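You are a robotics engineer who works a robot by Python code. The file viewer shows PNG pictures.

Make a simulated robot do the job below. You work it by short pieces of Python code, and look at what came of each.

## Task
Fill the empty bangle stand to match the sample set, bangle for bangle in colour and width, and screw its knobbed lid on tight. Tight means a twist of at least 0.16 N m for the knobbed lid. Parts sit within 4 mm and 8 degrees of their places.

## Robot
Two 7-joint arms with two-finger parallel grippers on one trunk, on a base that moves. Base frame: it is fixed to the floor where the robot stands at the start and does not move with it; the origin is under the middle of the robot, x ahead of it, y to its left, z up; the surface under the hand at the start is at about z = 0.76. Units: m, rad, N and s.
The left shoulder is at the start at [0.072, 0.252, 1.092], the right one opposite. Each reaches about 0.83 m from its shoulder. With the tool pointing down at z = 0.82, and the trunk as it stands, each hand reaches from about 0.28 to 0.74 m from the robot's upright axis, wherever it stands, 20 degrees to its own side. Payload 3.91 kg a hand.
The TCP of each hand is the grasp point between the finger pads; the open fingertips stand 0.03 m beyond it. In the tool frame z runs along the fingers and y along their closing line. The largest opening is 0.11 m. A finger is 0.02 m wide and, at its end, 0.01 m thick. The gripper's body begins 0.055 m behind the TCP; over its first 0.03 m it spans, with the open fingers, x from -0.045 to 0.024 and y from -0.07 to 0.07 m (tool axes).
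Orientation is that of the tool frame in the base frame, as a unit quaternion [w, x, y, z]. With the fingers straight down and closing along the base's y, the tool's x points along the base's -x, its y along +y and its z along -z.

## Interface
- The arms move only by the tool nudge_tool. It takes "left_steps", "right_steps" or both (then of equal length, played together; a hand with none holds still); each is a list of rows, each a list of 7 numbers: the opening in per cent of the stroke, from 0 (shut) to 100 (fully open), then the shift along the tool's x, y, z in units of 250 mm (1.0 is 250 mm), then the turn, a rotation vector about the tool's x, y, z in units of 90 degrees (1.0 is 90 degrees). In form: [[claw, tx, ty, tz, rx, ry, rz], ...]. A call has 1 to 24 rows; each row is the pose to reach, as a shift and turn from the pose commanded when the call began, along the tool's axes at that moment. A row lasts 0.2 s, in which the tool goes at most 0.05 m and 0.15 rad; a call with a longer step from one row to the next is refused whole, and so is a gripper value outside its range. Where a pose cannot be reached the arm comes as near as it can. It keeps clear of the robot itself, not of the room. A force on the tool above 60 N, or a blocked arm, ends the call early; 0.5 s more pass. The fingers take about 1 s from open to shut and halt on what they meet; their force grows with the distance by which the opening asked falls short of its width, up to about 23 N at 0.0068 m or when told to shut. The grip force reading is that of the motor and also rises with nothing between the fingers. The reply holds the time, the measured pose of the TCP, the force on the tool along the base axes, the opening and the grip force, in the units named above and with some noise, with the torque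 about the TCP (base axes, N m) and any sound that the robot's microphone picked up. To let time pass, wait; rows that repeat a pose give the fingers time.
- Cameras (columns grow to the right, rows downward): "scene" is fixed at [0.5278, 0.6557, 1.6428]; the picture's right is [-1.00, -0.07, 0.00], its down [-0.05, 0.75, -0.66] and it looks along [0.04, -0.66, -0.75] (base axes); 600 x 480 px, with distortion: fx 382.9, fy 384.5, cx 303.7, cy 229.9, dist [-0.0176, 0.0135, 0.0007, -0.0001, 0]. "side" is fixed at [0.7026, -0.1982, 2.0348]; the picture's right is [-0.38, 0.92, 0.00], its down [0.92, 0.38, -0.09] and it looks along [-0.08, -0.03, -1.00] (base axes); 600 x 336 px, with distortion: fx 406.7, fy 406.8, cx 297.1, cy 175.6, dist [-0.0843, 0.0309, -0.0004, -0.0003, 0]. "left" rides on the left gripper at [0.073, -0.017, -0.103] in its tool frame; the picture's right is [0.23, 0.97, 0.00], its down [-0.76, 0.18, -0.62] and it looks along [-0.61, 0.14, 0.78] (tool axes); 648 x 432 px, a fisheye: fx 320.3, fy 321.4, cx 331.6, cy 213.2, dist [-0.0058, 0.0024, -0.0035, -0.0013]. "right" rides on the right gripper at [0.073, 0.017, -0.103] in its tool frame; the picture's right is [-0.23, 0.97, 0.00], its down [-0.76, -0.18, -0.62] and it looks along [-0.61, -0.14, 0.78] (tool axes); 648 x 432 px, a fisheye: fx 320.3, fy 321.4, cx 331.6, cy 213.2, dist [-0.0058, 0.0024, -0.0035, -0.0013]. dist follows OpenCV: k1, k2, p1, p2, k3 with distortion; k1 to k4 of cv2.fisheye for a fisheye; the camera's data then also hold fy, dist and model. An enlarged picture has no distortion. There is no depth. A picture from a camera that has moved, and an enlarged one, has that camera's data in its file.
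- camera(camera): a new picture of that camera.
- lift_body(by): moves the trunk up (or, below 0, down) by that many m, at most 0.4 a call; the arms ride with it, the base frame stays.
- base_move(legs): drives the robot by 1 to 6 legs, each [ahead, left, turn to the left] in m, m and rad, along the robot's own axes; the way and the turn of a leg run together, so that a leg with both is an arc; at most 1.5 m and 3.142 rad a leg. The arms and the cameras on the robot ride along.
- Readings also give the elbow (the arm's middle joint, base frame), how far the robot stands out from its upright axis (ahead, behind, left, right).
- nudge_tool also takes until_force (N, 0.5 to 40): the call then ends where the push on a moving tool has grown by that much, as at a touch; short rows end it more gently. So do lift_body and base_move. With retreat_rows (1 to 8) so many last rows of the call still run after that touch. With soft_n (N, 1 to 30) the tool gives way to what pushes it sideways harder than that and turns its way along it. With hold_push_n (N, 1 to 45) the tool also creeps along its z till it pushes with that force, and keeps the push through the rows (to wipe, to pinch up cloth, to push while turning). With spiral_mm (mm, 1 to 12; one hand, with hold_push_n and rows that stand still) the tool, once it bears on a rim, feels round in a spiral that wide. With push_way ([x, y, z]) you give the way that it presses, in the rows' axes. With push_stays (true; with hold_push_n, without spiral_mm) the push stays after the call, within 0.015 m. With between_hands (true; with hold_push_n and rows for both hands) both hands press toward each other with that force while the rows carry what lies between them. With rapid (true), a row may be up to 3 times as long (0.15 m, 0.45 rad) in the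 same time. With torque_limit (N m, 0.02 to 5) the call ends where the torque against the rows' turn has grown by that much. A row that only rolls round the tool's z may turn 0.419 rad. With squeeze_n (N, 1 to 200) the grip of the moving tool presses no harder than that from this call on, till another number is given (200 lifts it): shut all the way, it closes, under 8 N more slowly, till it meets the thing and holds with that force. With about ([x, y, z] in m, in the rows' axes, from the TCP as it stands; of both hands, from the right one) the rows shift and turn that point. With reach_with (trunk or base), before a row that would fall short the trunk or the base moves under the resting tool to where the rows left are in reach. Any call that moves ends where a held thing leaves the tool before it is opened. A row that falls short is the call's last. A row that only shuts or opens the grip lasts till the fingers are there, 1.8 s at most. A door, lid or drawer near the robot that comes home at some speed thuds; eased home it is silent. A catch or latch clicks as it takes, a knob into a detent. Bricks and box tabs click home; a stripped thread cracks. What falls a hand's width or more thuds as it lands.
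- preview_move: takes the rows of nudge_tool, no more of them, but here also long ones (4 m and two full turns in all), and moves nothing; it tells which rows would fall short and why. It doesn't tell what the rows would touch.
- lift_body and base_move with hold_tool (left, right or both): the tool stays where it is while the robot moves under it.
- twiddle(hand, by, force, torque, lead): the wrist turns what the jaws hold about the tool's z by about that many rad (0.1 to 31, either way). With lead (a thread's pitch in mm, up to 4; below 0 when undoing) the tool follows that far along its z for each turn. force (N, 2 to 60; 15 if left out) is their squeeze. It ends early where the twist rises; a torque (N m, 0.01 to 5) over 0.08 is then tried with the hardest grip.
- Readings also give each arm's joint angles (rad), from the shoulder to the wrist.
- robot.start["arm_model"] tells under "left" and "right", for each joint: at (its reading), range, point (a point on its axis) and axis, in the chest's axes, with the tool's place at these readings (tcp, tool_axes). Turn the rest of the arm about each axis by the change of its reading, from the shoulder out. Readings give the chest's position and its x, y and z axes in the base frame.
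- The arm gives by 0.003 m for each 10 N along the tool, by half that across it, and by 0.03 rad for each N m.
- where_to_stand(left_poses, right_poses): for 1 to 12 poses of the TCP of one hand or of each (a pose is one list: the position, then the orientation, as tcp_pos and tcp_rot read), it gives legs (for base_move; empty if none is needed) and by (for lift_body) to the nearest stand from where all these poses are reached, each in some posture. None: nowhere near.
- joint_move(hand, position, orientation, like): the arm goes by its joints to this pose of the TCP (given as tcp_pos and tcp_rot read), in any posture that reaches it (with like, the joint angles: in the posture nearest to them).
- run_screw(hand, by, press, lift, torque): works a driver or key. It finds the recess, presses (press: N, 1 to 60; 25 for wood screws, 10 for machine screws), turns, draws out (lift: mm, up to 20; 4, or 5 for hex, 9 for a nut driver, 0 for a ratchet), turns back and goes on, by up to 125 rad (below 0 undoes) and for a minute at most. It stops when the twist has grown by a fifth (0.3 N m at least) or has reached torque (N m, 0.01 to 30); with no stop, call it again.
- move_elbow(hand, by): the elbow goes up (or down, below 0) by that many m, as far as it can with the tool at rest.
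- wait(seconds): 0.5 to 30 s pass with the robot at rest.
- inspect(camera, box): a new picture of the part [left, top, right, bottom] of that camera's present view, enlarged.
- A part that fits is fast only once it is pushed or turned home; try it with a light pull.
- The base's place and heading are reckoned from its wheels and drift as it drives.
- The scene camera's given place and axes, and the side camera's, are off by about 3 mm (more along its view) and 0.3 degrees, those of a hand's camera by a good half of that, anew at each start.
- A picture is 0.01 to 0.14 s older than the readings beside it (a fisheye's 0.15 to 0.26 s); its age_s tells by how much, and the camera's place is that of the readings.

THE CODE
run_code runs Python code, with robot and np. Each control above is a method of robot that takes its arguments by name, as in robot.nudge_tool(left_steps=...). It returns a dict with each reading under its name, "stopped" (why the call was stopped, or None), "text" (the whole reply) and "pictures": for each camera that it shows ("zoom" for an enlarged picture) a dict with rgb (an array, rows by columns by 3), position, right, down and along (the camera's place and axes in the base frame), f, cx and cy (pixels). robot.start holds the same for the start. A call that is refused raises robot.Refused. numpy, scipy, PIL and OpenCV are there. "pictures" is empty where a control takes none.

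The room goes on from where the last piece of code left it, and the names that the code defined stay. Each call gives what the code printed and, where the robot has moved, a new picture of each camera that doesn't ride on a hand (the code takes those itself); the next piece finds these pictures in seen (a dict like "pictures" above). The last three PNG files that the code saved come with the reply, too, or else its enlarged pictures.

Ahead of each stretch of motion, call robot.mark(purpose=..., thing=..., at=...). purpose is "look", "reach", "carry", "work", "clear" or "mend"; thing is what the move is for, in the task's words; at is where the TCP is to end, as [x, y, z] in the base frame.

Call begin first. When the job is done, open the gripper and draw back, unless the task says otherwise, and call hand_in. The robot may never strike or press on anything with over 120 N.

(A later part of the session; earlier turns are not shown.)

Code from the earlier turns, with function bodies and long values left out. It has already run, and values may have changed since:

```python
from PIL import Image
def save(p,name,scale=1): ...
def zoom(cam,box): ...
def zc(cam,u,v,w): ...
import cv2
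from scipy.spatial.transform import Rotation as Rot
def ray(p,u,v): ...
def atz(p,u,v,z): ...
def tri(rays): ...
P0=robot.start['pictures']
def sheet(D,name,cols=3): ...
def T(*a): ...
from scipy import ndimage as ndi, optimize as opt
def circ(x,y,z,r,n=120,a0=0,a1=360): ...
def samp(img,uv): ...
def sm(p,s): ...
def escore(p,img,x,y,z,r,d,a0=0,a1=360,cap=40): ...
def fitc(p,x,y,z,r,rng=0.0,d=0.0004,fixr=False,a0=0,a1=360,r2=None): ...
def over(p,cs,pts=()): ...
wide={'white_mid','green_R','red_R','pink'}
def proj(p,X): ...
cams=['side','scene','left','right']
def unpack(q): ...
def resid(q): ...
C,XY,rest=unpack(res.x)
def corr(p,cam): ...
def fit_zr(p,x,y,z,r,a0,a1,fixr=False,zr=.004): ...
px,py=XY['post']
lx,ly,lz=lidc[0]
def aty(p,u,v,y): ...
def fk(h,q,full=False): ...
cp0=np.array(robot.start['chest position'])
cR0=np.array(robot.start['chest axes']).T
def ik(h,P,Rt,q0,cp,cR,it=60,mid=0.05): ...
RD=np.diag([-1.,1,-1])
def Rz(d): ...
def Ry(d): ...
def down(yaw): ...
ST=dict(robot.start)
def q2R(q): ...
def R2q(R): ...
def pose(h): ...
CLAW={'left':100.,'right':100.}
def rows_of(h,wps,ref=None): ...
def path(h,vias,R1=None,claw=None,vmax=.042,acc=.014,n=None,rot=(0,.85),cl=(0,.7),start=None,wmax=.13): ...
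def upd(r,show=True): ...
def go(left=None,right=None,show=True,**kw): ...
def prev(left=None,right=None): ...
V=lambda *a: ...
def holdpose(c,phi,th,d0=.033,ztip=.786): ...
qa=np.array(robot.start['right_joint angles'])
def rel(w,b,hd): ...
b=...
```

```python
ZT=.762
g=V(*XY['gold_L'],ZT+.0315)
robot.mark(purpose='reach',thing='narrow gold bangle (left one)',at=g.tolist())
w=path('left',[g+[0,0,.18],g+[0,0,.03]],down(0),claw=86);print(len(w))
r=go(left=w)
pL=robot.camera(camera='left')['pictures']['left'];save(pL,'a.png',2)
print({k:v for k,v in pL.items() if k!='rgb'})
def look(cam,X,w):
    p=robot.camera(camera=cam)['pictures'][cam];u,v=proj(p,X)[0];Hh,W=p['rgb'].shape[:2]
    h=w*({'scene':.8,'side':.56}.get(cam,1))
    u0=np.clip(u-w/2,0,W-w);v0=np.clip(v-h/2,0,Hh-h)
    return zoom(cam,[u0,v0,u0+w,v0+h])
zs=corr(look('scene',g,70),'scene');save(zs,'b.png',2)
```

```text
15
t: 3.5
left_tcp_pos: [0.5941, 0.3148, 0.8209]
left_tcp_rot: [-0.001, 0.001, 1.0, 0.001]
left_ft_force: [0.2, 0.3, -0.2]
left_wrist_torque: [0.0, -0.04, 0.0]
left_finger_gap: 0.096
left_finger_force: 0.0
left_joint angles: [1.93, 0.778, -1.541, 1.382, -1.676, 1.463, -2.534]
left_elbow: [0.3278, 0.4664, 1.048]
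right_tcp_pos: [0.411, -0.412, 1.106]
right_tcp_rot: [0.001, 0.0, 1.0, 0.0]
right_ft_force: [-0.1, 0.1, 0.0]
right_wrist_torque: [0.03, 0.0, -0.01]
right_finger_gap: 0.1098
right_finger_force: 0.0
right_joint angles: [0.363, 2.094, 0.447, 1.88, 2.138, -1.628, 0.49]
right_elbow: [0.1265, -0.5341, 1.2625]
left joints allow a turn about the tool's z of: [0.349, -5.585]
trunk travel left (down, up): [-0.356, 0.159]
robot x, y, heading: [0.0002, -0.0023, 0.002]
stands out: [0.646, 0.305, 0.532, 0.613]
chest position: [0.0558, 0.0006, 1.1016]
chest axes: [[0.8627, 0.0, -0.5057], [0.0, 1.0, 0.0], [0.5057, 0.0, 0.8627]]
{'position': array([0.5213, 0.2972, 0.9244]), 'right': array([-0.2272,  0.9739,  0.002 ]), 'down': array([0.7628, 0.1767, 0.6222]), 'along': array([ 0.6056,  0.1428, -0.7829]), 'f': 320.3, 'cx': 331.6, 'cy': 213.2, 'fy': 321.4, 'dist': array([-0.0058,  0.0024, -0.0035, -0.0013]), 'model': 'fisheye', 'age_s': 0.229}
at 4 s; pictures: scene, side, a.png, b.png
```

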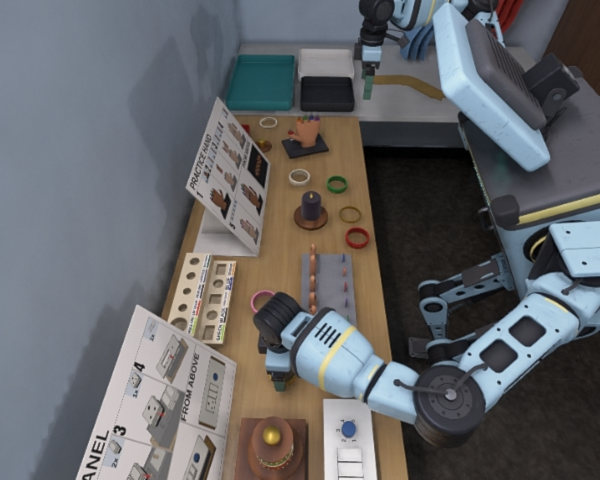

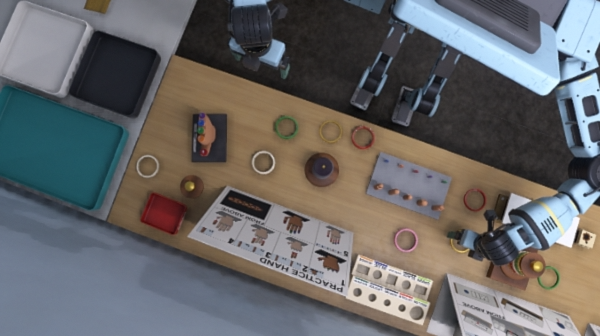

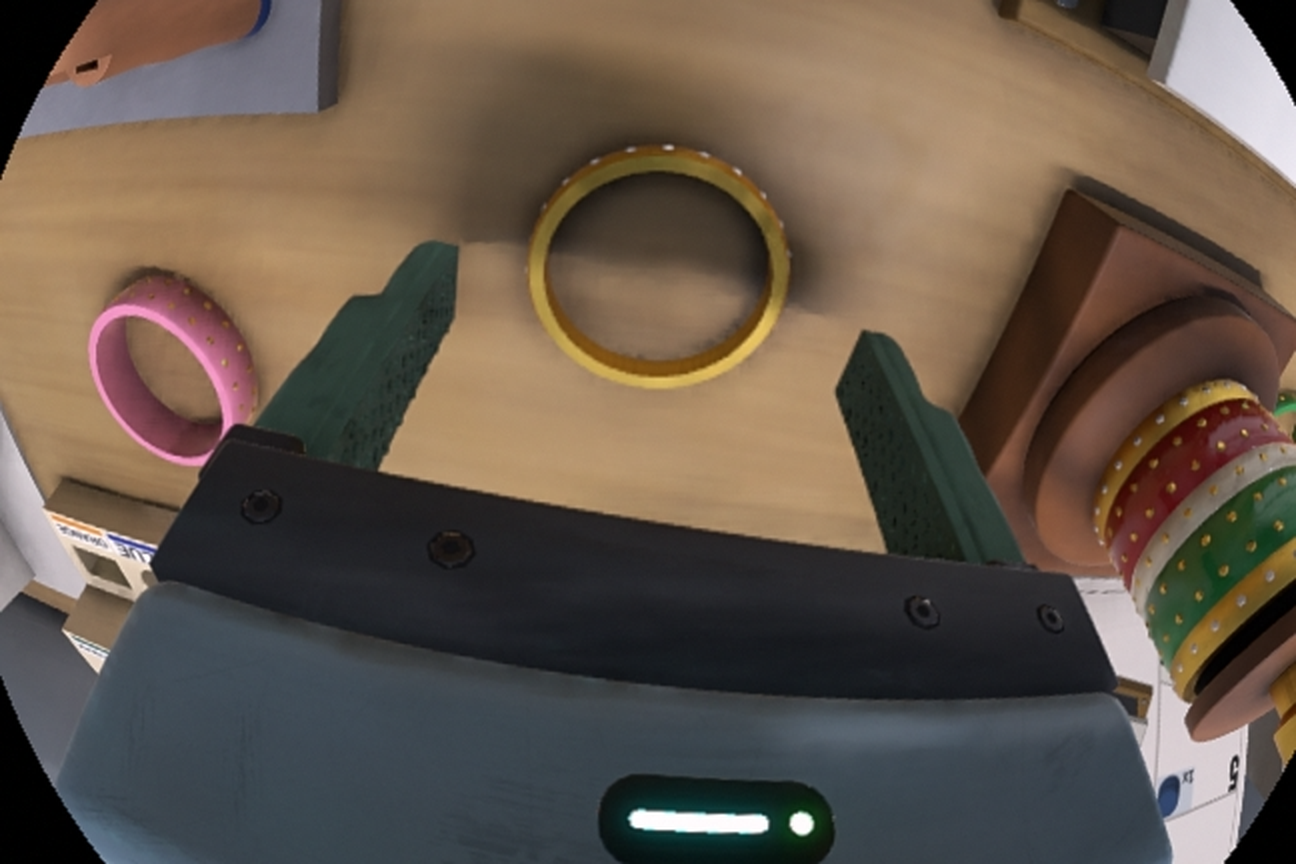

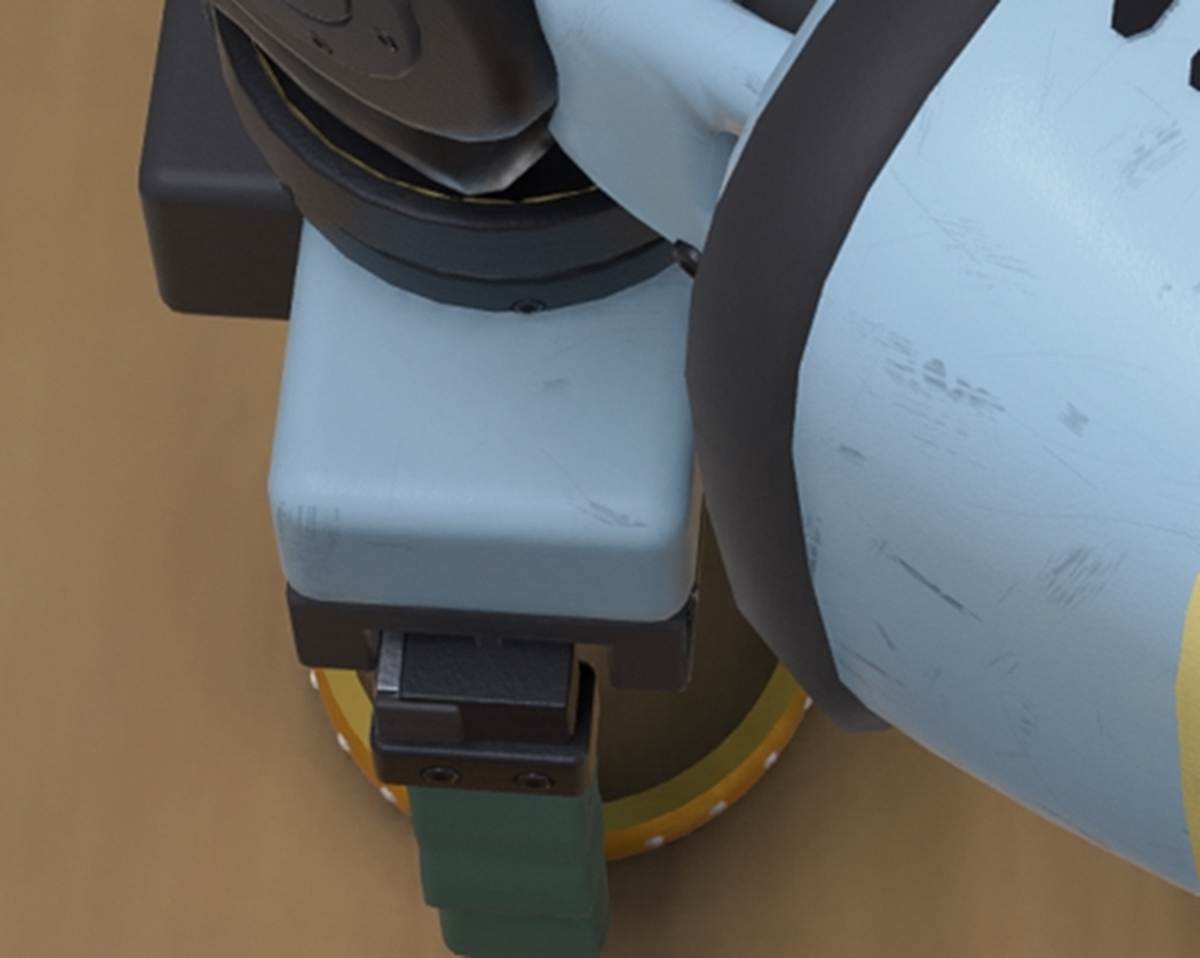

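```python
def camR(p):
    M=np.array([p['right'],p['down'],p['along']]).T;u,_,vt=np.linalg.svd(M);return u@vt
CC={c:np.r_[camR(P0[c]).T@C[c][:3],camR(P0[c]).T@C[c][3:]] for c in cams}
def corr(p,cam):
    q=dict(p);M=camR(p);q['position']=np.array(p['position'])+M@CC[cam][:3]
    M2=M@Rot.from_rotvec(CC[cam][3:]).as_matrix();q['right'],q['down'],q['along']=M2.T;q['raw']=p
    return q
RI=.03085
def ring3d(p,X,r=RI,rng=.004,r2=.004,**k):
    c,s=fitc(p,*X,r,rng=rng,r2=r2,d=.0003,**k);o=p['position'];Y=o+(c[:3]-o)*r/c[3]
    return c,Y,s
z1=corr(look('left',[*XY['gold_L'],.77],170),'left')
c,Y,s=ring3d(z1,[*XY['gold_L'],.771]);print(c*1000,Y*1000,s)
z2=corr(look('left',[*XY['pink'],.78],130),'left')
c2,Y2,s=ring3d(z2,[*XY['pink'],.782]);print(c2*1000,Y2*1000,s)
def tips(h):
    P,R=pose(h);g_=ST[h+'_finger_gap']/2
    return [P+R@V(a*.01,b*g_,.03) for b in(-1,1) for a in(1,-1)]
tp=tips('left')
f1=corr(look('left',(tp[0]+tp[1])/2,90),'left');f2=corr(look('left',(tp[2]+tp[3])/2,90),'left')
zb=corr(look('left',[.59,.46,.84],200),'left')
sheet({'a':over(z1,[c]),'b':over(z2,[c2]),'s':zb,'c':over(f1,[],tp),'d':over(f2,[],tp)},'a.png')
OBS2=[('left','gold_L',z1,c,1),('left','pink',z2,c2,1)]
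print(ST['left_tcp_pos'],ST['left_tcp_rot'],z1['raw']['position'],f2['raw']['position'])
```

```text
[594.57057576 312.77733623 771.          30.51788415] [595.35865286 312.9499409  769.32721272] 9.379997122512803
[657.49502979 147.70459896 782.          30.49254913] [659.08156503 145.95544909 780.32705868] 9.822480223610022
[0.5941, 0.3148, 0.8209] [-0.001, 0.001, 1.0, 0.001] [0.5213 0.2972 0.9244] [0.5213 0.2972 0.9244]
at 4 s; pictures: a.png
```

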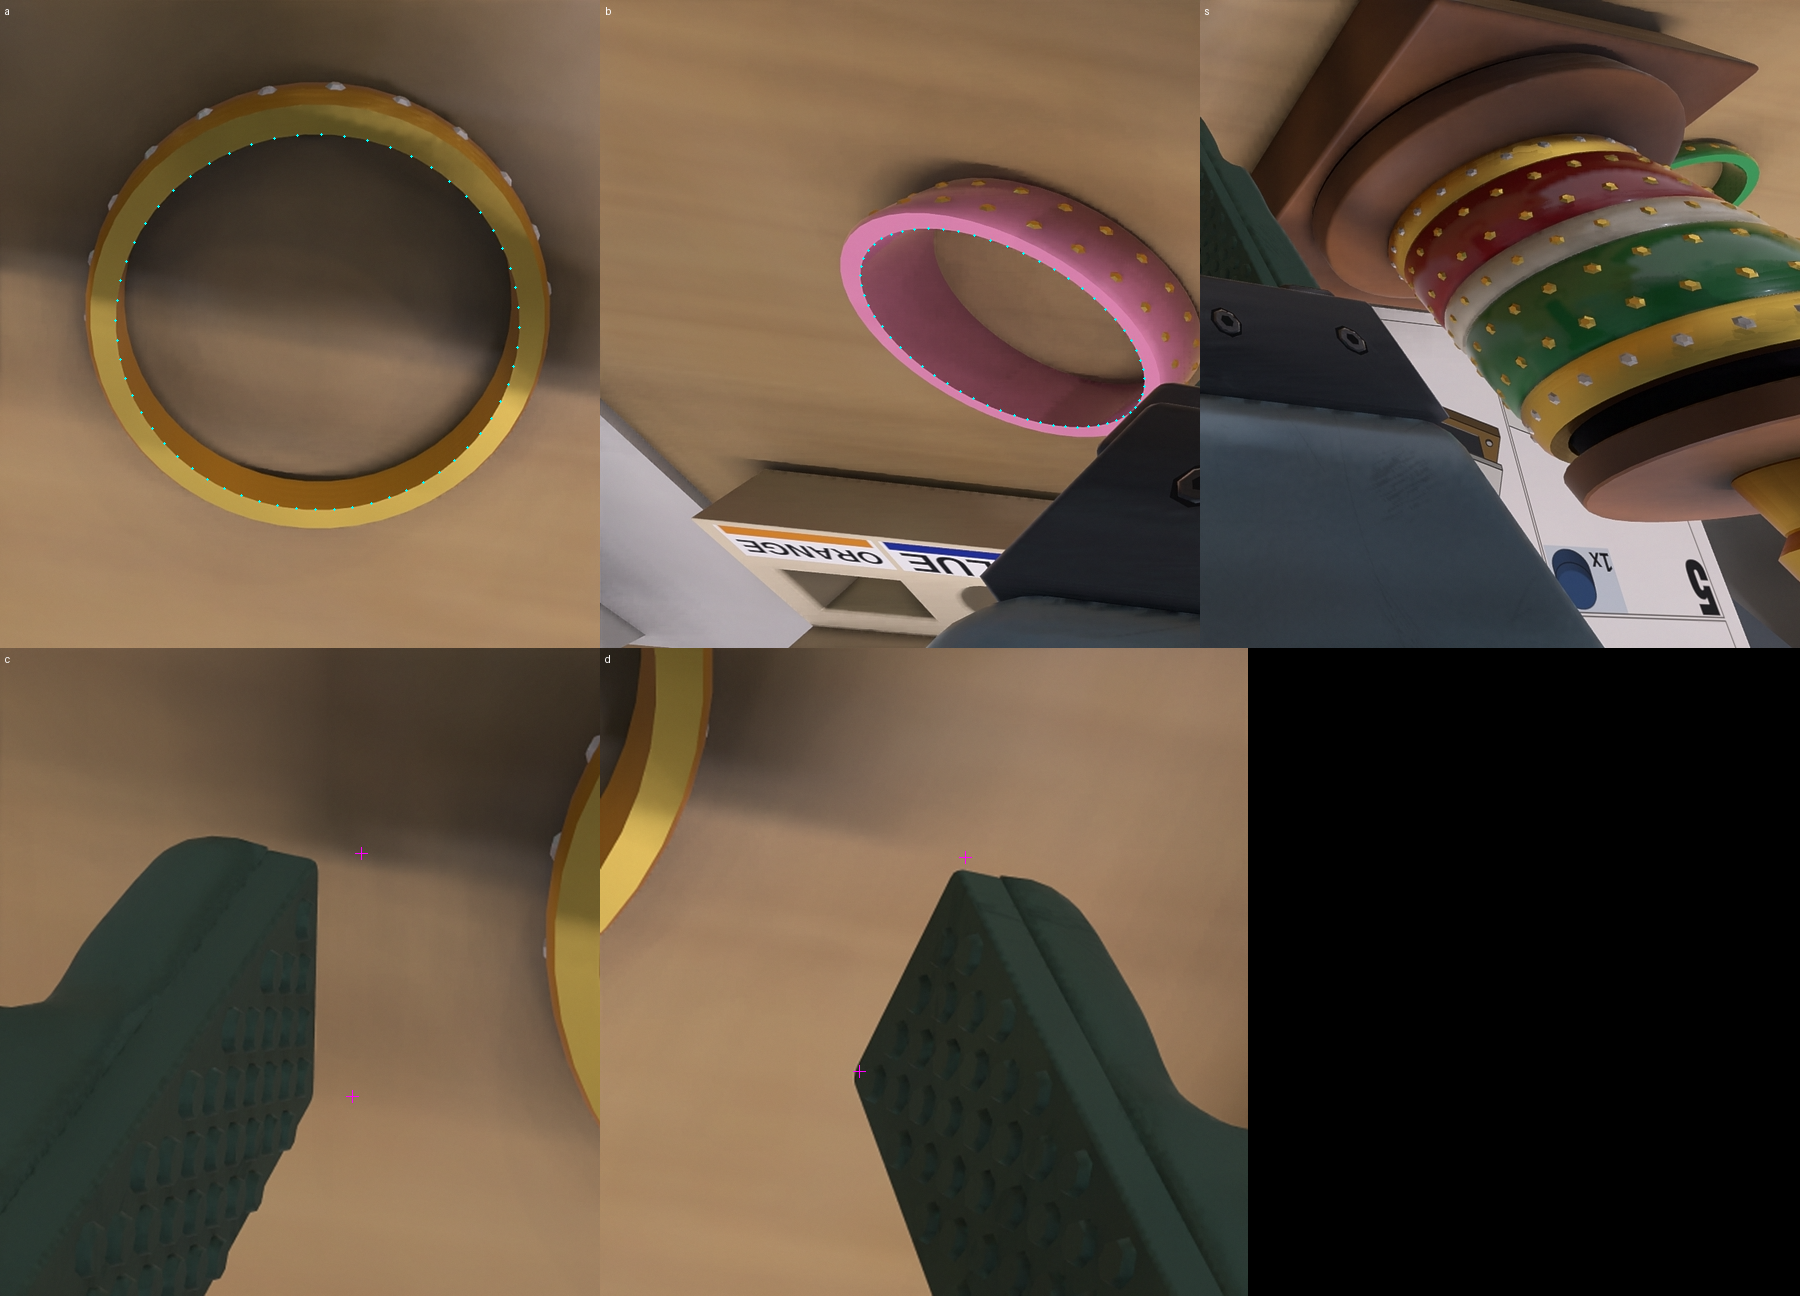

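```python
r=robot.camera(camera='left');print(r['text'][:400])
r=upd(robot.wait(seconds=.5),False);print(r['t'],r['left_tcp_pos'],r['left_tcp_rot'],r['left_finger_gap'],r['left_ft_force'])
z1=corr(look('left',[*XY['gold_L'],.77],170),'left')
c,Y,s=ring3d(z1,[*XY['gold_L'],.771]);print(c*1000,Y*1000,s,z1['raw']['position'])
z2=corr(look('left',[*XY['pink'],.78],130),'left')
c2,Y2,s=ring3d(z2,[*XY['pink'],.782]);print(c2*1000,Y2*1000,s)
tp=tips('left')
f1=corr(look('left',(tp[0]+tp[1])/2,90),'left');f2=corr(look('left',(tp[2]+tp[3])/2,90),'left')
zs=corr(look('scene',(tp[2]+tp[3])/2,40),'scene');zd=corr(look('side',(tp[0]+tp[1])/2,50),'side')
sheet({'c':over(f1,[],tp),'d':over(f2,[],tp),'sc':over(zs,[],tp),'sd':over(zd,[],tp)},'a.png',2)
OBS2=[('left','gold_L',z1,c,1),('left','pink',z2,c2,1)]
```

```text
taken
4.0 [0.594, 0.3149, 0.8209] [-0.001, 0.0, 1.0, 0.001] 0.096 [-0.1, 0.0, 0.3]
[594.67308256 312.69864752 771.          30.70122035] [595.02499489 312.77464165 770.25510645] 9.279226404758733 [0.5212 0.2973 0.9244]
[657.98592049 146.56037179 782.          30.66940664] [658.78633623 145.67442493 781.15965946] 10.236810602639805
at 4 s; pictures: scene, side, a.png
```

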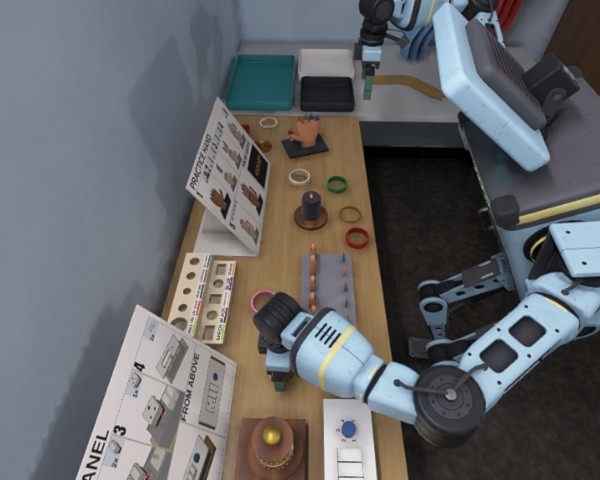

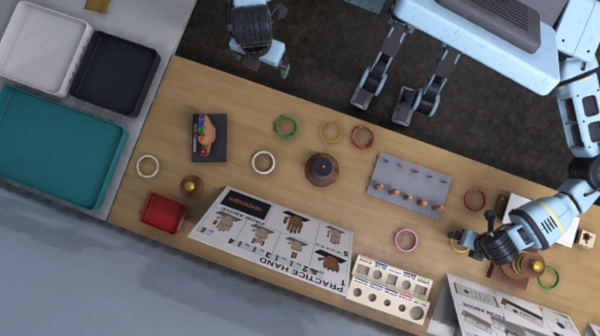

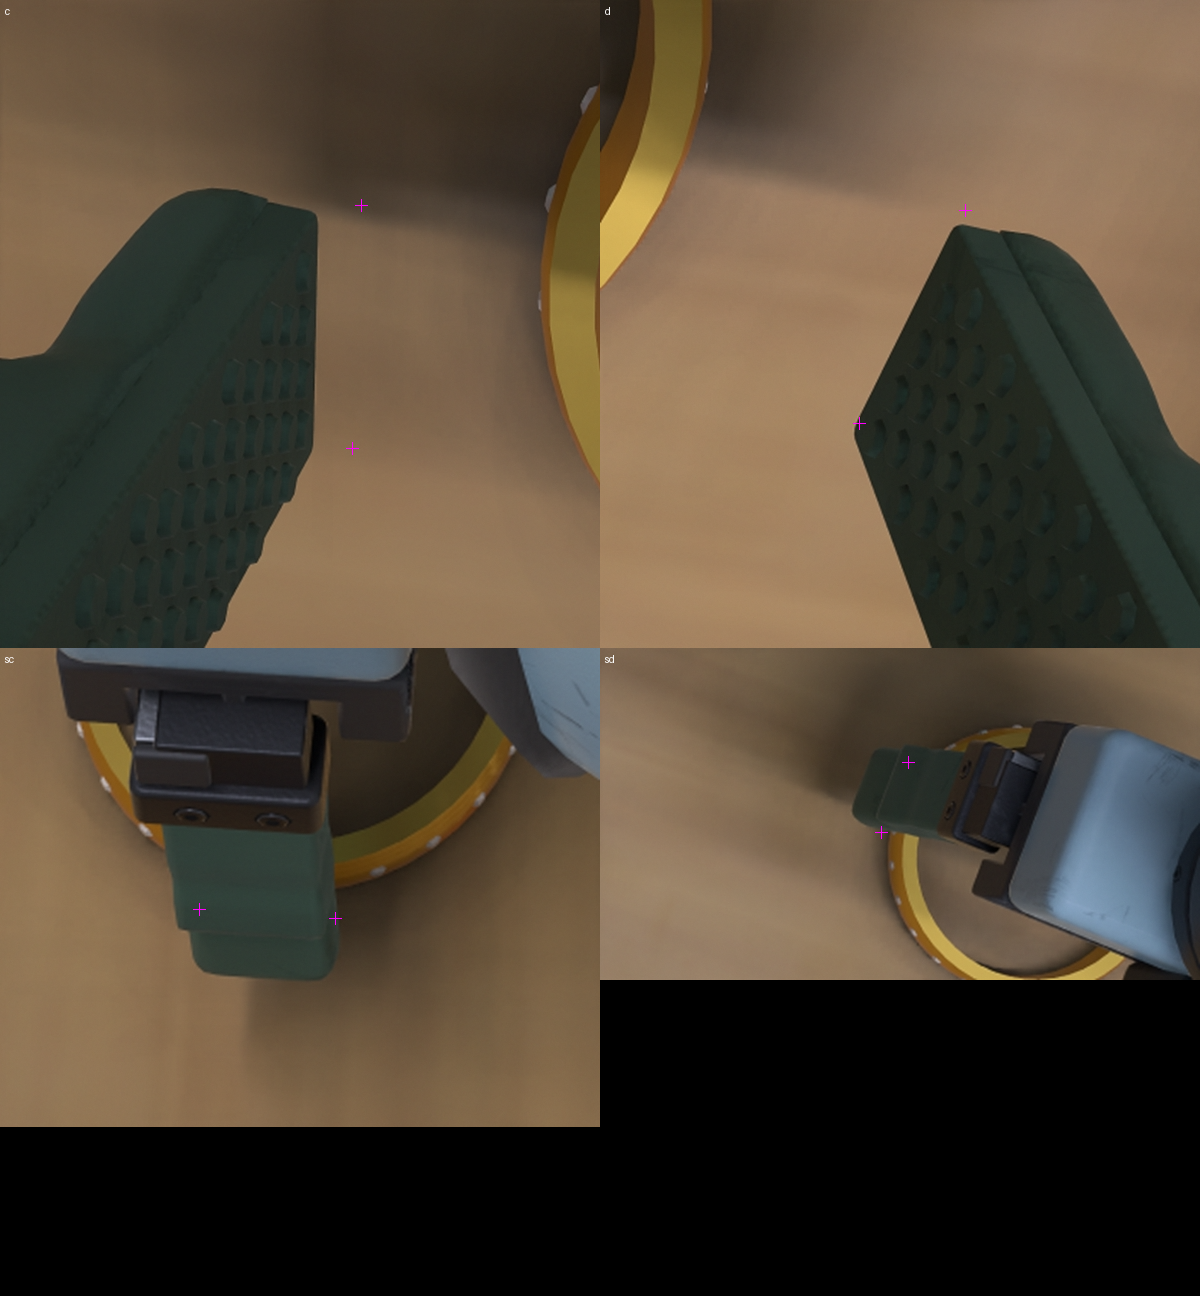

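```python
TIPOBS=[('left',f1['raw'],pose('left'),ST['left_finger_gap'],-1,(319,213),(313,447)),('left',f2['raw'],pose('left'),ST['left_finger_gap'],1,(356,223),(253,431))]
g=V(.5947,.3143,.7932)
w=path('left',[g],down(0),vmax=.005)
r=go(left=w,until_force=4,show=False);print(r['stopped'],r['left_tcp_pos'],r['left_ft_force'])
def grip(h,c,**kw):
    r=robot.nudge_tool(**{h+'_steps':[[c,0,0,0,0,0,0]]},**kw);CLAW[h]=c;upd(r,False);brief(r,h);return r
def brief(r,h):
    extra=[l for l in r['text'].split('\n') if not any(l.startswith(k) for k in('t:','left_','right_','trunk','robot x','stands','chest'))]
    print(r['t'],r['stopped'],h,r[h+'_tcp_pos'],r[h+'_tcp_rot'],'F',r[h+'_ft_force'],'T',r[h+'_wrist_torque'],'gap',r[h+'_finger_gap'],r[h+'_finger_force'],extra)
if r['stopped'] is None and abs(r['left_tcp_pos'][2]-g[2])<.0012:
    r=grip('left',0,squeeze_n=10)
    save(robot.camera(camera='left')['pictures']['left'],'a.png',2)
```

```text
None [0.5949, 0.313, 0.7953] [-0.1, -0.1, 0.9]
at 6 s; pictures: scene, side
```

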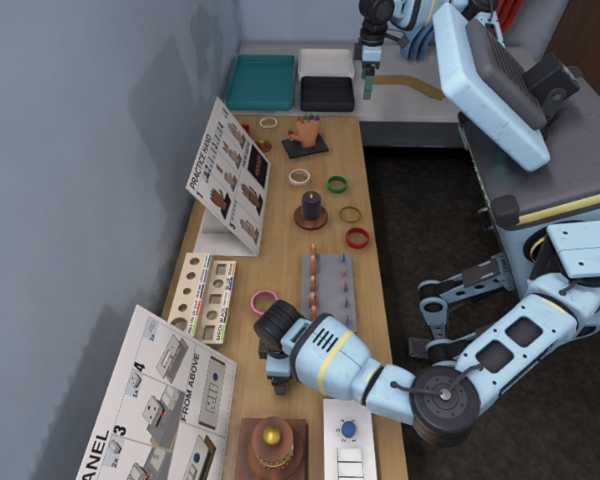

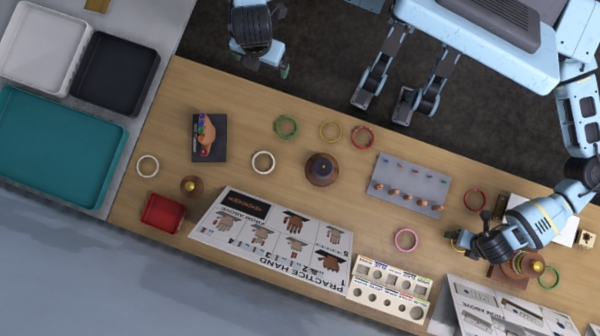

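```python
CMD={'left':pose('left'),'right':pose('right')}
def go(left=None,right=None,show=True,**kw):
    a={}
    n=max(len(w) for w in(left,right) if w)
    for h,w in(('left',left),('right',right)):
        if w:
            w=w+[w[-1]]*(n-len(w));a[h+'_steps']=rows_of(h,w,CMD[h])
    r=robot.nudge_tool(**a,**kw);upd(r,False)
    for h,w in(('left',left),('right',right)):
        if w:
            CLAW[h]=w[-1][2];CMD[h]=(w[-1][0].copy(),w[-1][1].copy()) if r['stopped'] is None else pose(h)
            if show:brief(r,h);print('   err mm',((pose(h)[0]-w[-1][0])*1000).round(1),'deg',np.degrees(Rot.from_matrix(pose(h)[1]@w[-1][1].T).as_rotvec()).round(2))
    return r
_path=path
def path(h,vias,R1=None,start=None,**k):return _path(h,vias,R1,start=start or CMD[h],**k)
r=go(left=path('left',[g],down(0),claw=76,n=2,cl=(0,1)),squeeze_n=10)
if abs(r['left_tcp_pos'][2]-g[2])<.0012:
    r=grip('left',0,squeeze_n=10)
    save(robot.camera(camera='left')['pictures']['left'],'a.png',2)
```

```text
6.9 None left [0.5958, 0.3146, 0.7939] [-0.001, 0.001, 1.0, 0.001] F [0.3, -0.2, 0.8] T [-0.03, 0.01, 0.03] gap 0.0838 0.1 ["left joints allow a turn about the tool's z of: [0.349, -5.585]"]
   err mm [1.1 0.3 0.7] deg [ 0.11  0.11 -0.11]
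7.9 None left [0.5957, 0.3146, 0.7938] [-0.001, 0.001, 1.0, 0.001] F [-0.1, 0.6, -0.2] T [0.0, 0.02, -0.01] gap 0.071 8.8 ["left joints allow a turn about the tool's z of: [0.349, -5.585]"]
at 8 s; pictures: scene, side, a.png
```

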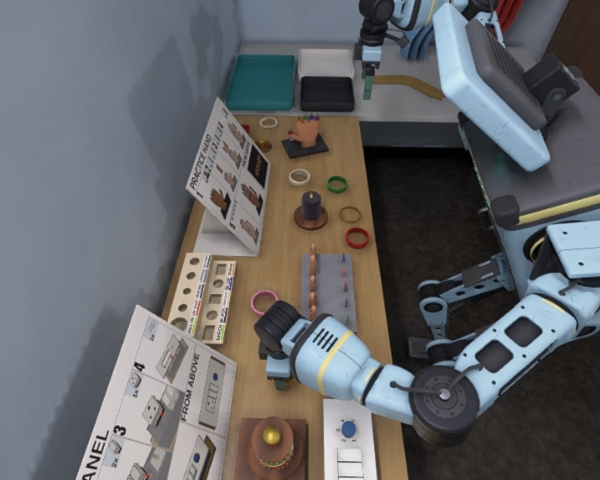

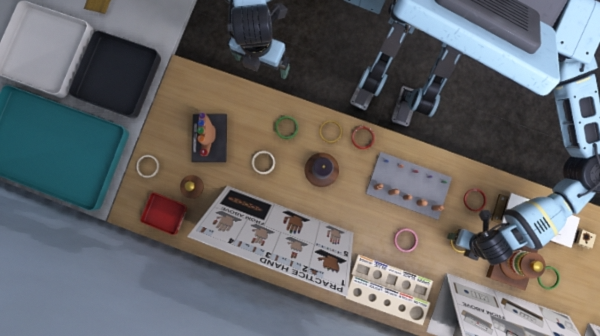

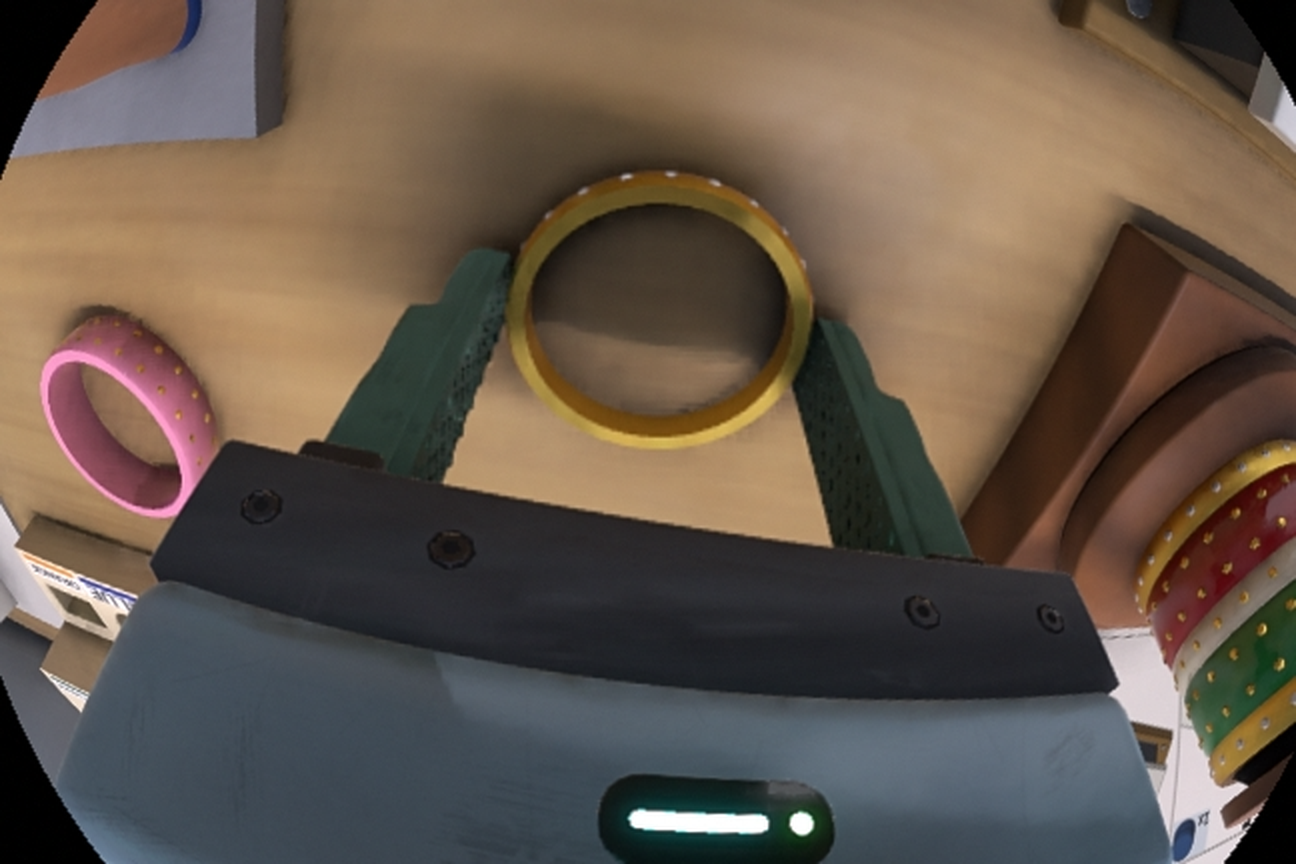

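```python
wL=V(.57,.28,.94)
robot.mark(purpose='carry',thing='narrow gold bangle (left one)',at=wL.tolist())
r=go(left=path('left',[g+[0,0,.1],wL],vmax=.03))
g=V(*XY['gold_R'],.7932)
robot.mark(purpose='reach',thing='narrow gold bangle (near one)',at=g.tolist())
tgt=V(g[0],g[1]-.005,.95)
qb,e,el,mg=ik('right',tgt,down(35),[2.1,1.,-1.5,1.9,1.6,-1.6,.3],cp0,cR0);print(qb.round(2))
if r['stopped'] is None:
    r=upd(robot.joint_move(hand='right',position=tgt.tolist(),orientation=R2q(down(35)),like=qb.tolist()))
    CMD['right']=(tgt,down(35))
    def both(name='a.png'):
        im=Image.new('RGB',(1296,432))
        for i,h in enumerate(('left','right')):im.paste(Image.fromarray(robot.camera(camera=h)['pictures'][h]['rgb']),(648*i,0))
        im.resize((1814,605),Image.LANCZOS).save(name)
    both()
```

```text
10.0 None left [0.5687, 0.2811, 0.9392] [0.0, 0.001, 1.0, 0.001] F [0.1, -0.6, -0.5] T [0.0, -0.01, 0.0] gap 0.071 8.7 ["left joints allow a turn about the tool's z of: [0.524, -5.236]"]
   err mm [-1.3  1.1 -0.8] deg [ 0.11  0.   -0.11]
[ 2.21  0.86 -1.54  2.13  1.69 -1.63  0.66]
t: 14.4
left_tcp_pos: [0.5689, 0.2812, 0.9387]
left_tcp_rot: [-0.001, 0.001, 1.0, 0.001]
left_ft_force: [0.3, 0.8, -0.2]
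left_wrist_torque: [0.01, 0.03, 0.01]
left_finger_gap: 0.071
left_finger_force: 9.1
left_joint angles: [2.115, 0.796, -1.487, 1.552, -1.562, 1.667, -2.386]
left_elbow: [0.3255, 0.4707, 1.0992]
right_tcp_pos: [0.4313, -0.1996, 0.9491]
right_tcp_rot: [0.001, -0.302, 0.953, 0.0]
right_ft_force: [0.5, -0.7, -0.2]
right_wrist_torque: [0.0, 0.03, -0.02]
right_finger_gap: 0.1098
right_finger_force: 0.1
right_joint angles: [2.15, 0.855, -1.475, 2.126, 1.667, -1.665, 0.661]
right_elbow: [0.3122, -0.482, 1.1049]
trunk travel left (down, up): [-0.356, 0.159]
robot x, y, heading: [0.0002, -0.0023, 0.002]
stands out: [0.622, 0.305, 0.539, 0.55]
chest position: [0.055, 0.0004, 1.1035]
chest axes: [[0.8634, 0.0, -0.5046], [0.0, 1.0, 0.0], [0.5046, 0.0, 0.8634]]
at 14 s; pictures: scene, side, a.png
```

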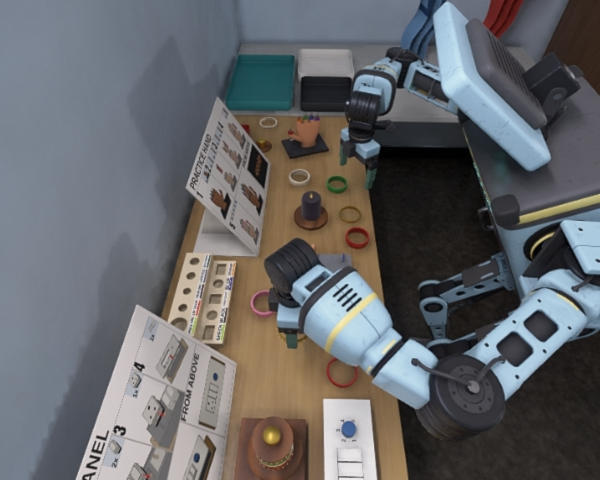

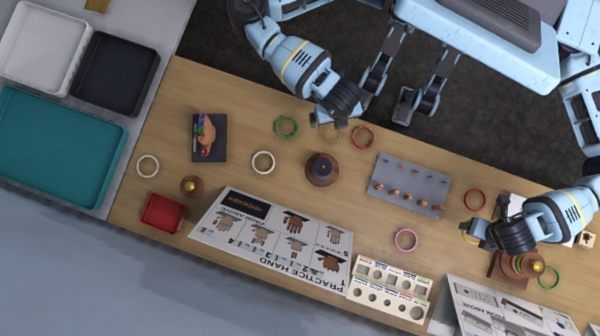

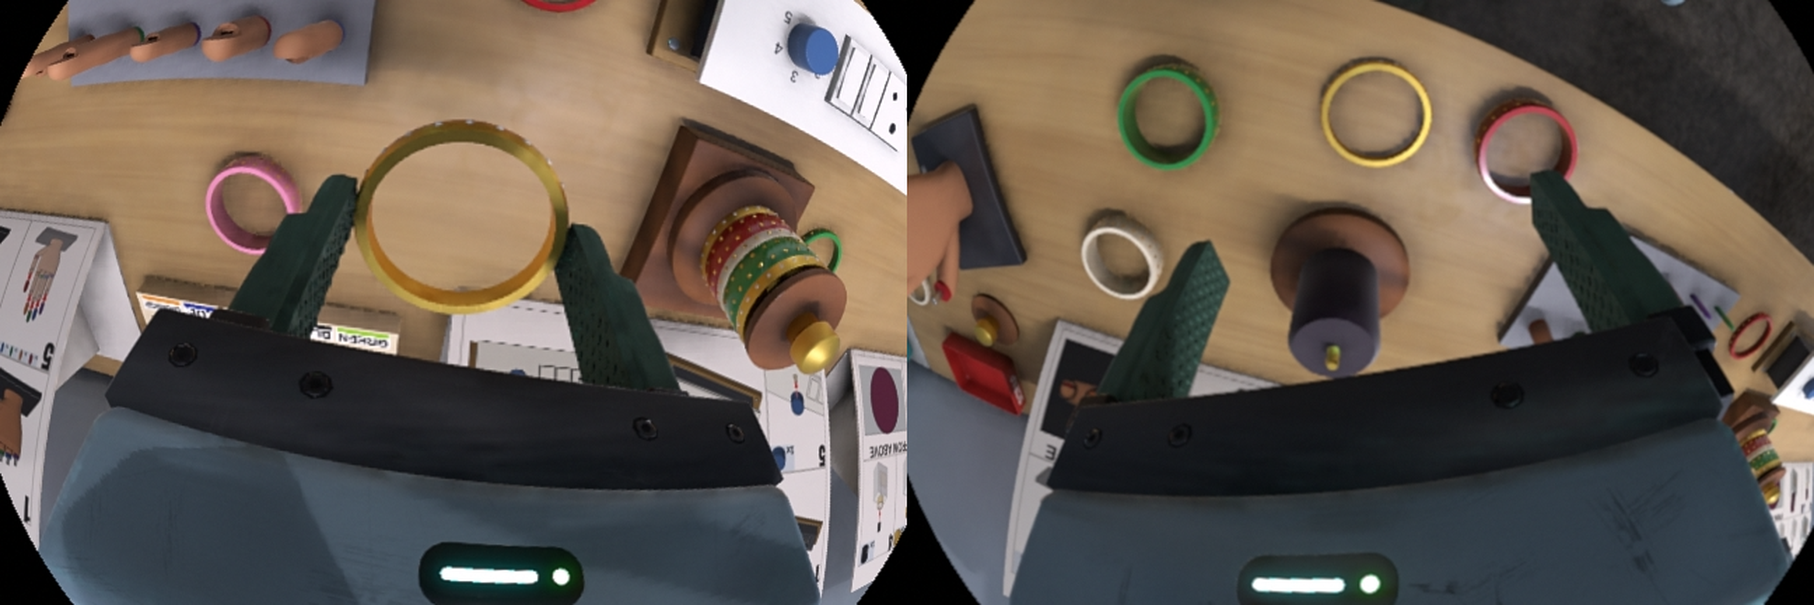

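```python
ov={}
for k,w_ in(('gold_R',110),('green_R',110),('white_mid',90),('red_R',110),('post',100)):
    X=V(*XY[k],.8534 if k=='post' else .782 if k in wide else .771)
    z=corr(look('right',X,w_),'right')
    c,Y,s=ring3d(z,X,r=.02592 if k=='post' else RI,r2=None if k=='post' else .004);print(k,((c[:3]-X)*1000).round(2),((Y-X)*1000).round(2),round(s,1))
    OBS2.append(('right',k,z,c,2));ov[k]=over(z,[c])
tp=tips('right')
f3=corr(look('right',(tp[0]+tp[1])/2,90),'right');f4=corr(look('right',(tp[2]+tp[3])/2,90),'right')
sheet(ov,'a.png')
sheet({'c':over(f3,[],tp),'d':over(f4,[],tp)},'b.png',2)
def inhand(h,ztop,r=RI,w=220):
    # free 3D fit of the held ring's inner top edge, in the tool frame
    P,R=pose(h);p=corr(look(h,P+R@V(0,0,ztop),w),h)
    t=np.linspace(0,2*np.pi,150,endpoint=False)
    def pts(q,rr):
        Rr=Rot.from_rotvec(np.radians([q[3],q[4],0])).as_matrix()
        return P+(R@((Rr@np.array([rr*np.cos(t),rr*np.sin(t),0*t])).T+V(q[0],q[1],q[2])*1e-3+[0,0,ztop]).T).T
    best=None
    for s0 in([0,0,0,0,0],[1.5,0,0,0,0],[-1.5,0,0,0,0],[0,1.5,0,0,0],[0,-1.5,0,0,0]):
        q=np.array(s0,float)
        for sg,d in((4,.0008),(1,.0003)):
            img=sm(p,sg)
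            def e(q,rr):return np.sqrt(np.linalg.norm(samp(img,proj(p,pts(q,rr-d)))-samp(img,proj(p,pts(q,rr+d))),axis=1)+1).mean()
            res=opt.minimize(lambda q:-e(q,r)-(.3*e(q,r+.004) if sg>1 else 0),q,method='Nelder-Mead',options=dict(initial_simplex=q+np.r_[np.zeros((1,5)),np.eye(5)*.6],xatol=.01,fatol=1e-4,maxiter=800));q=res.x
        if best is None or res.fun<best.fun:best=res
    q=best.x;im=p['rgb'].astype('uint8').copy()
    for u,v in proj(p,pts(q,r))[::2]:cv2.circle(im,(int(round(u)),int(round(v))),1,(0,255,255),-1)
    print(h,'ring top centre in tool mm',(q[:3]+[0,0,ztop*1e3]).round(2),'tilt deg',q[3:].round(2))
    return q[:3]*1e-3+[0,0,ztop],q[3:],{**p,'rgb':im}
a,b_,im=inhand('left',.023);save(im,'c.png')
```

```text
gold_R [1.2  0.33 0.  ] [0.97 0.22 0.9 ] 11.0
green_R [2.61 0.04 0.  ] [1.76 0.78 2.  ] 7.0
white_mid [4.75 0.58 0.  ] [1.48 2.22 3.58] 10.0
red_R [-0.03  0.23  0.  ] [-0.02  0.24 -0.03] 8.6
post [1.83 2.21 0.  ] [-0.79  1.48  2.68] 6.8
left ring top centre in tool mm [-0.49 -1.44 22.59] tilt deg [-0.04 -0.15]
at 14 s; pictures: a.png, b.png, c.png
```

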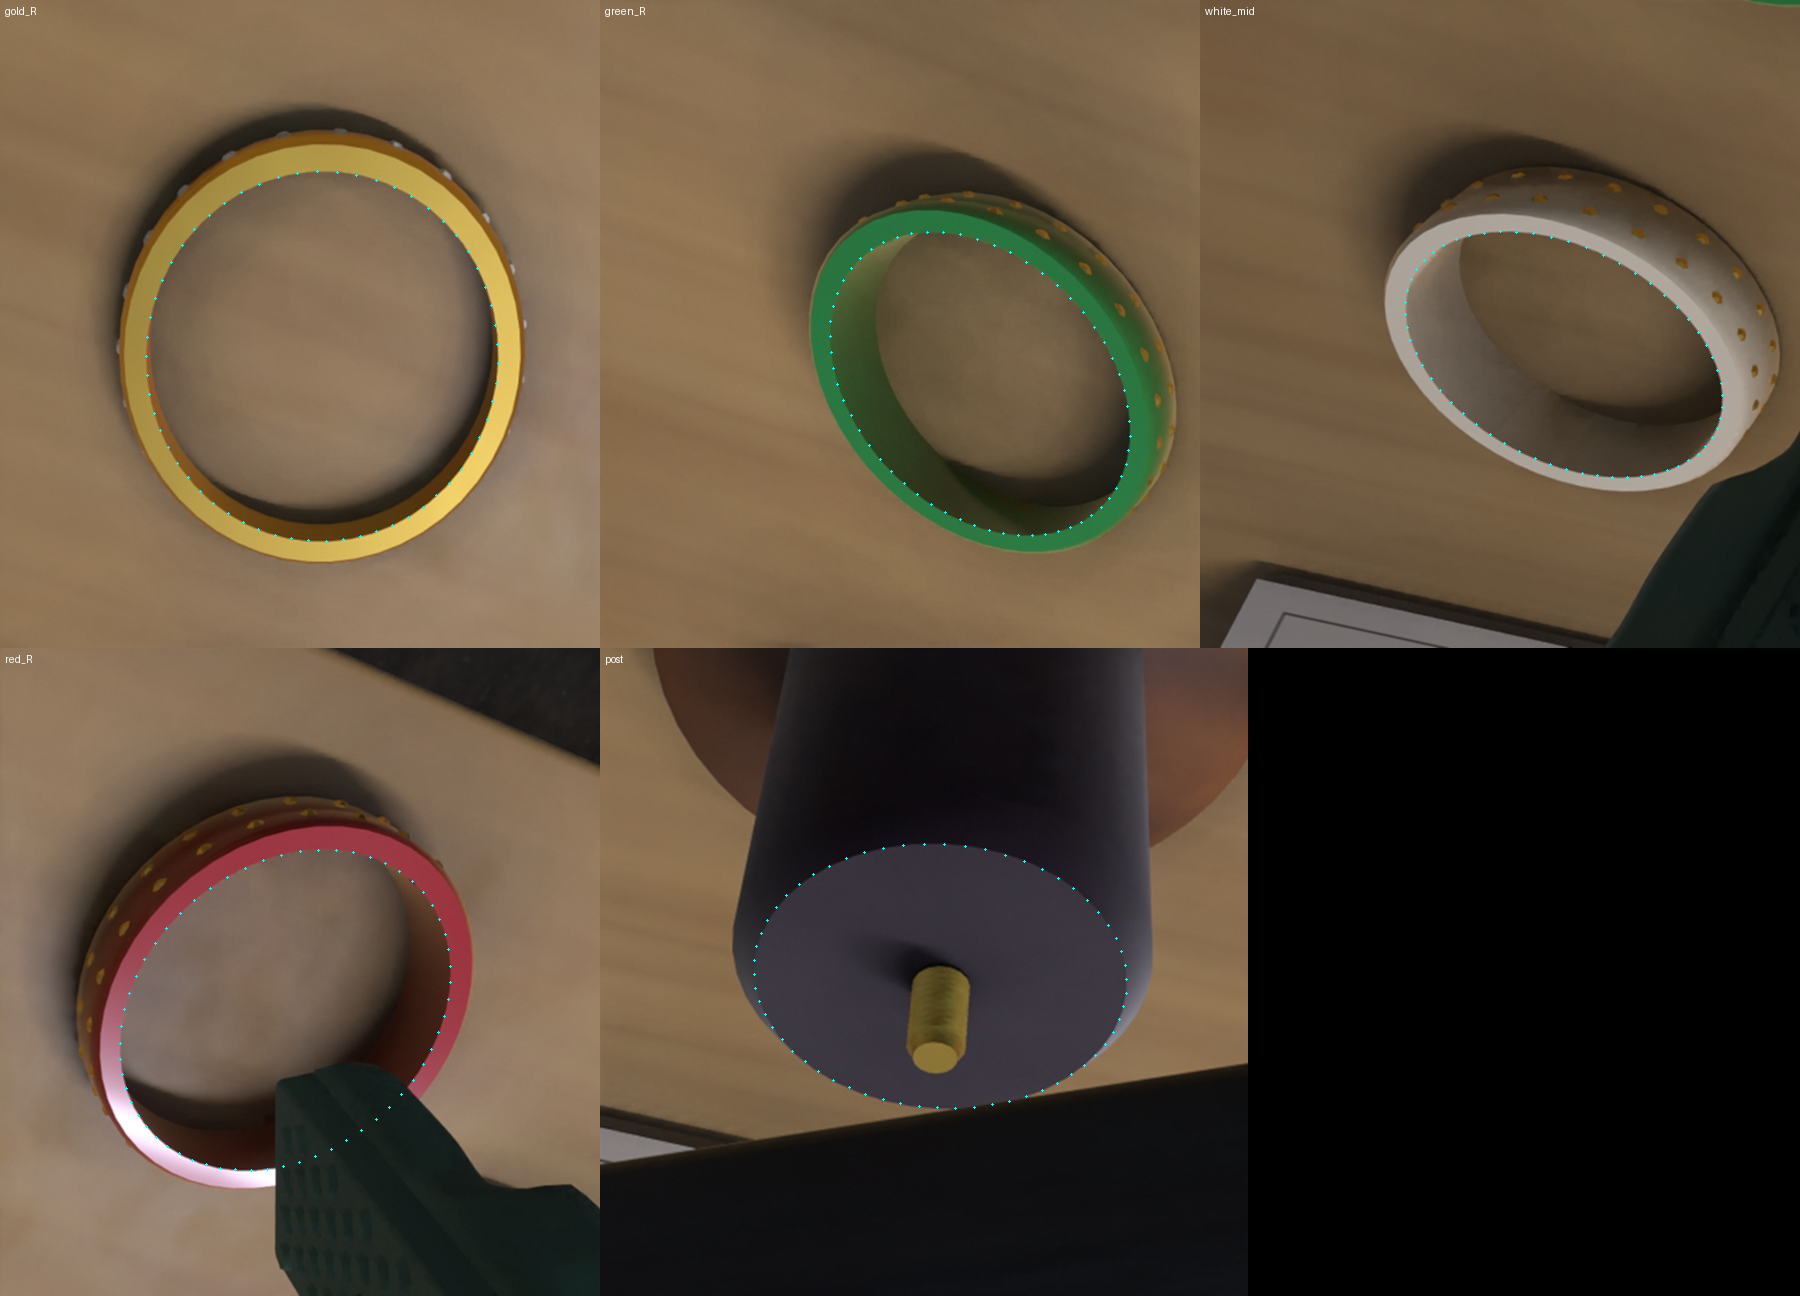

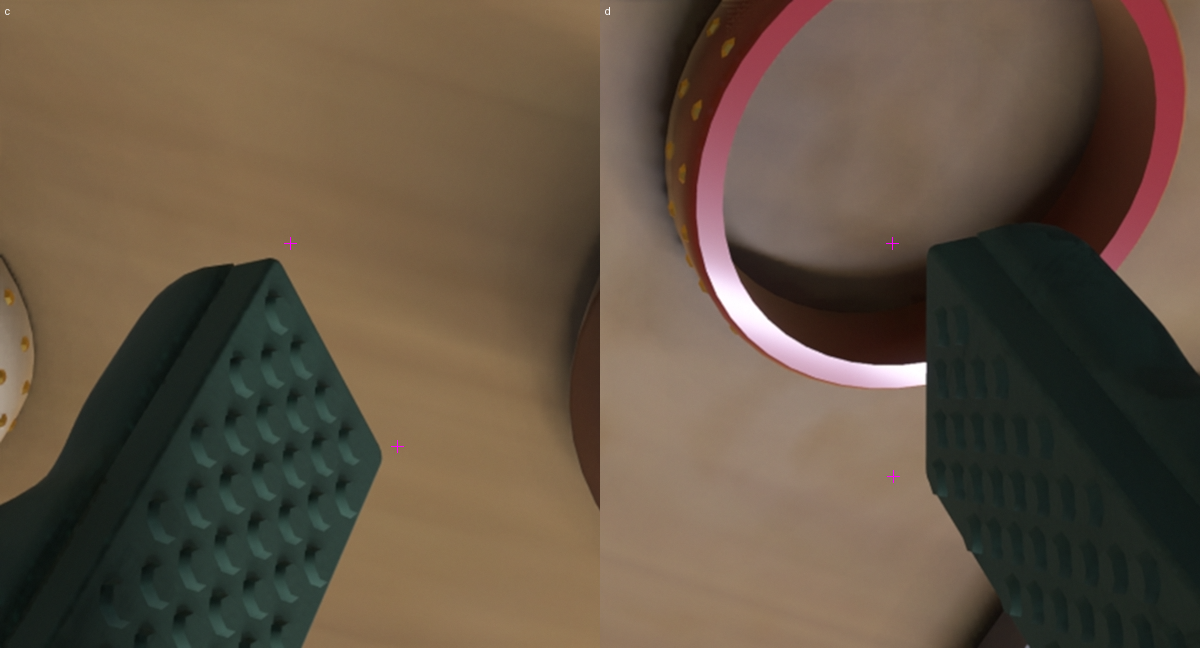

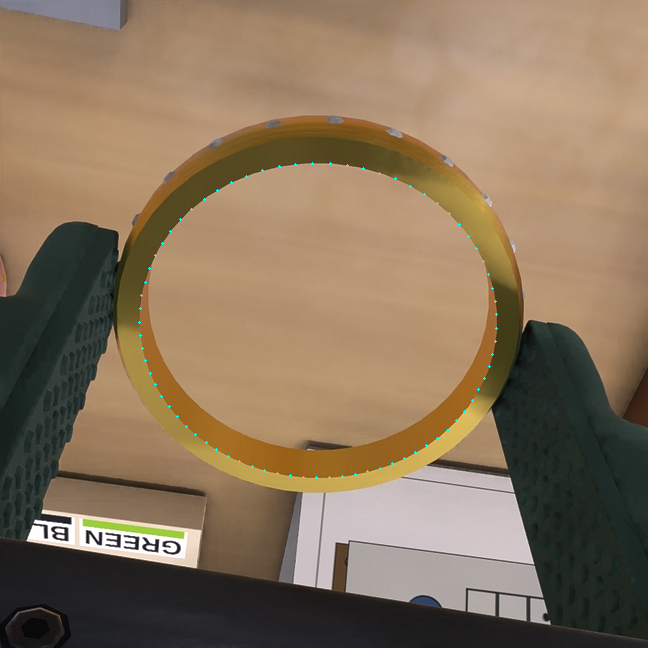

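```python
def rest(t=.5):
    return upd(robot.wait(seconds=t),False)
OBS2=[o for o in OBS2 if o[4]!=2]
r=rest();brief(r,'right')
ZTOP=lambda k:.8534 if k=='post' else .782 if k in wide else .771
def meas(h,lst,tag=None):
    ov={};out={}
    for k,w_ in lst:
        X=V(*XY[k],ZTOP(k))
        z=corr(look(h,X,w_),h)
        c,Y,s=ring3d(z,X,r=.02592 if k=='post' else RI,r2=None if k=='post' else .004);print(k,((c[:3]-X)*1000).round(2),((Y-X)*1000).round(2),round(s,1))
        if tag:OBS2.append((h,k,z,c,tag))
        ov[k]=over(z,[c]);out[k]=(c,Y)
    return out,ov
o,ov=meas('right',(('gold_R',110),('green_R',110),('white_mid',90),('red_R',110),('post',100)),2)
```

```text
14.9 None right [0.4312, -0.1997, 0.9491] [0.002, -0.302, 0.953, 0.002] F [-1.0, -0.4, 0.7] T [0.02, 0.01, -0.02] gap 0.1098 0.1 []
gold_R [-0.34  0.22  0.  ] [-0.35  0.21  0.02] 10.5
green_R [-0.4   0.31  0.  ] [-0.3   0.22 -0.23] 6.9
white_mid [-0.55  0.63  0.  ] [ 0.02  0.34 -0.64] 10.4
red_R [-0.48  0.4   0.  ] [-0.56  0.19  0.41] 8.9
post [-0.28  0.25  0.  ] [-0.26  0.25 -0.03] 7.2
at 15 s; pictures: scene, side, 134_zoom.png, 136_zoom.png, 138_zoom.png
```

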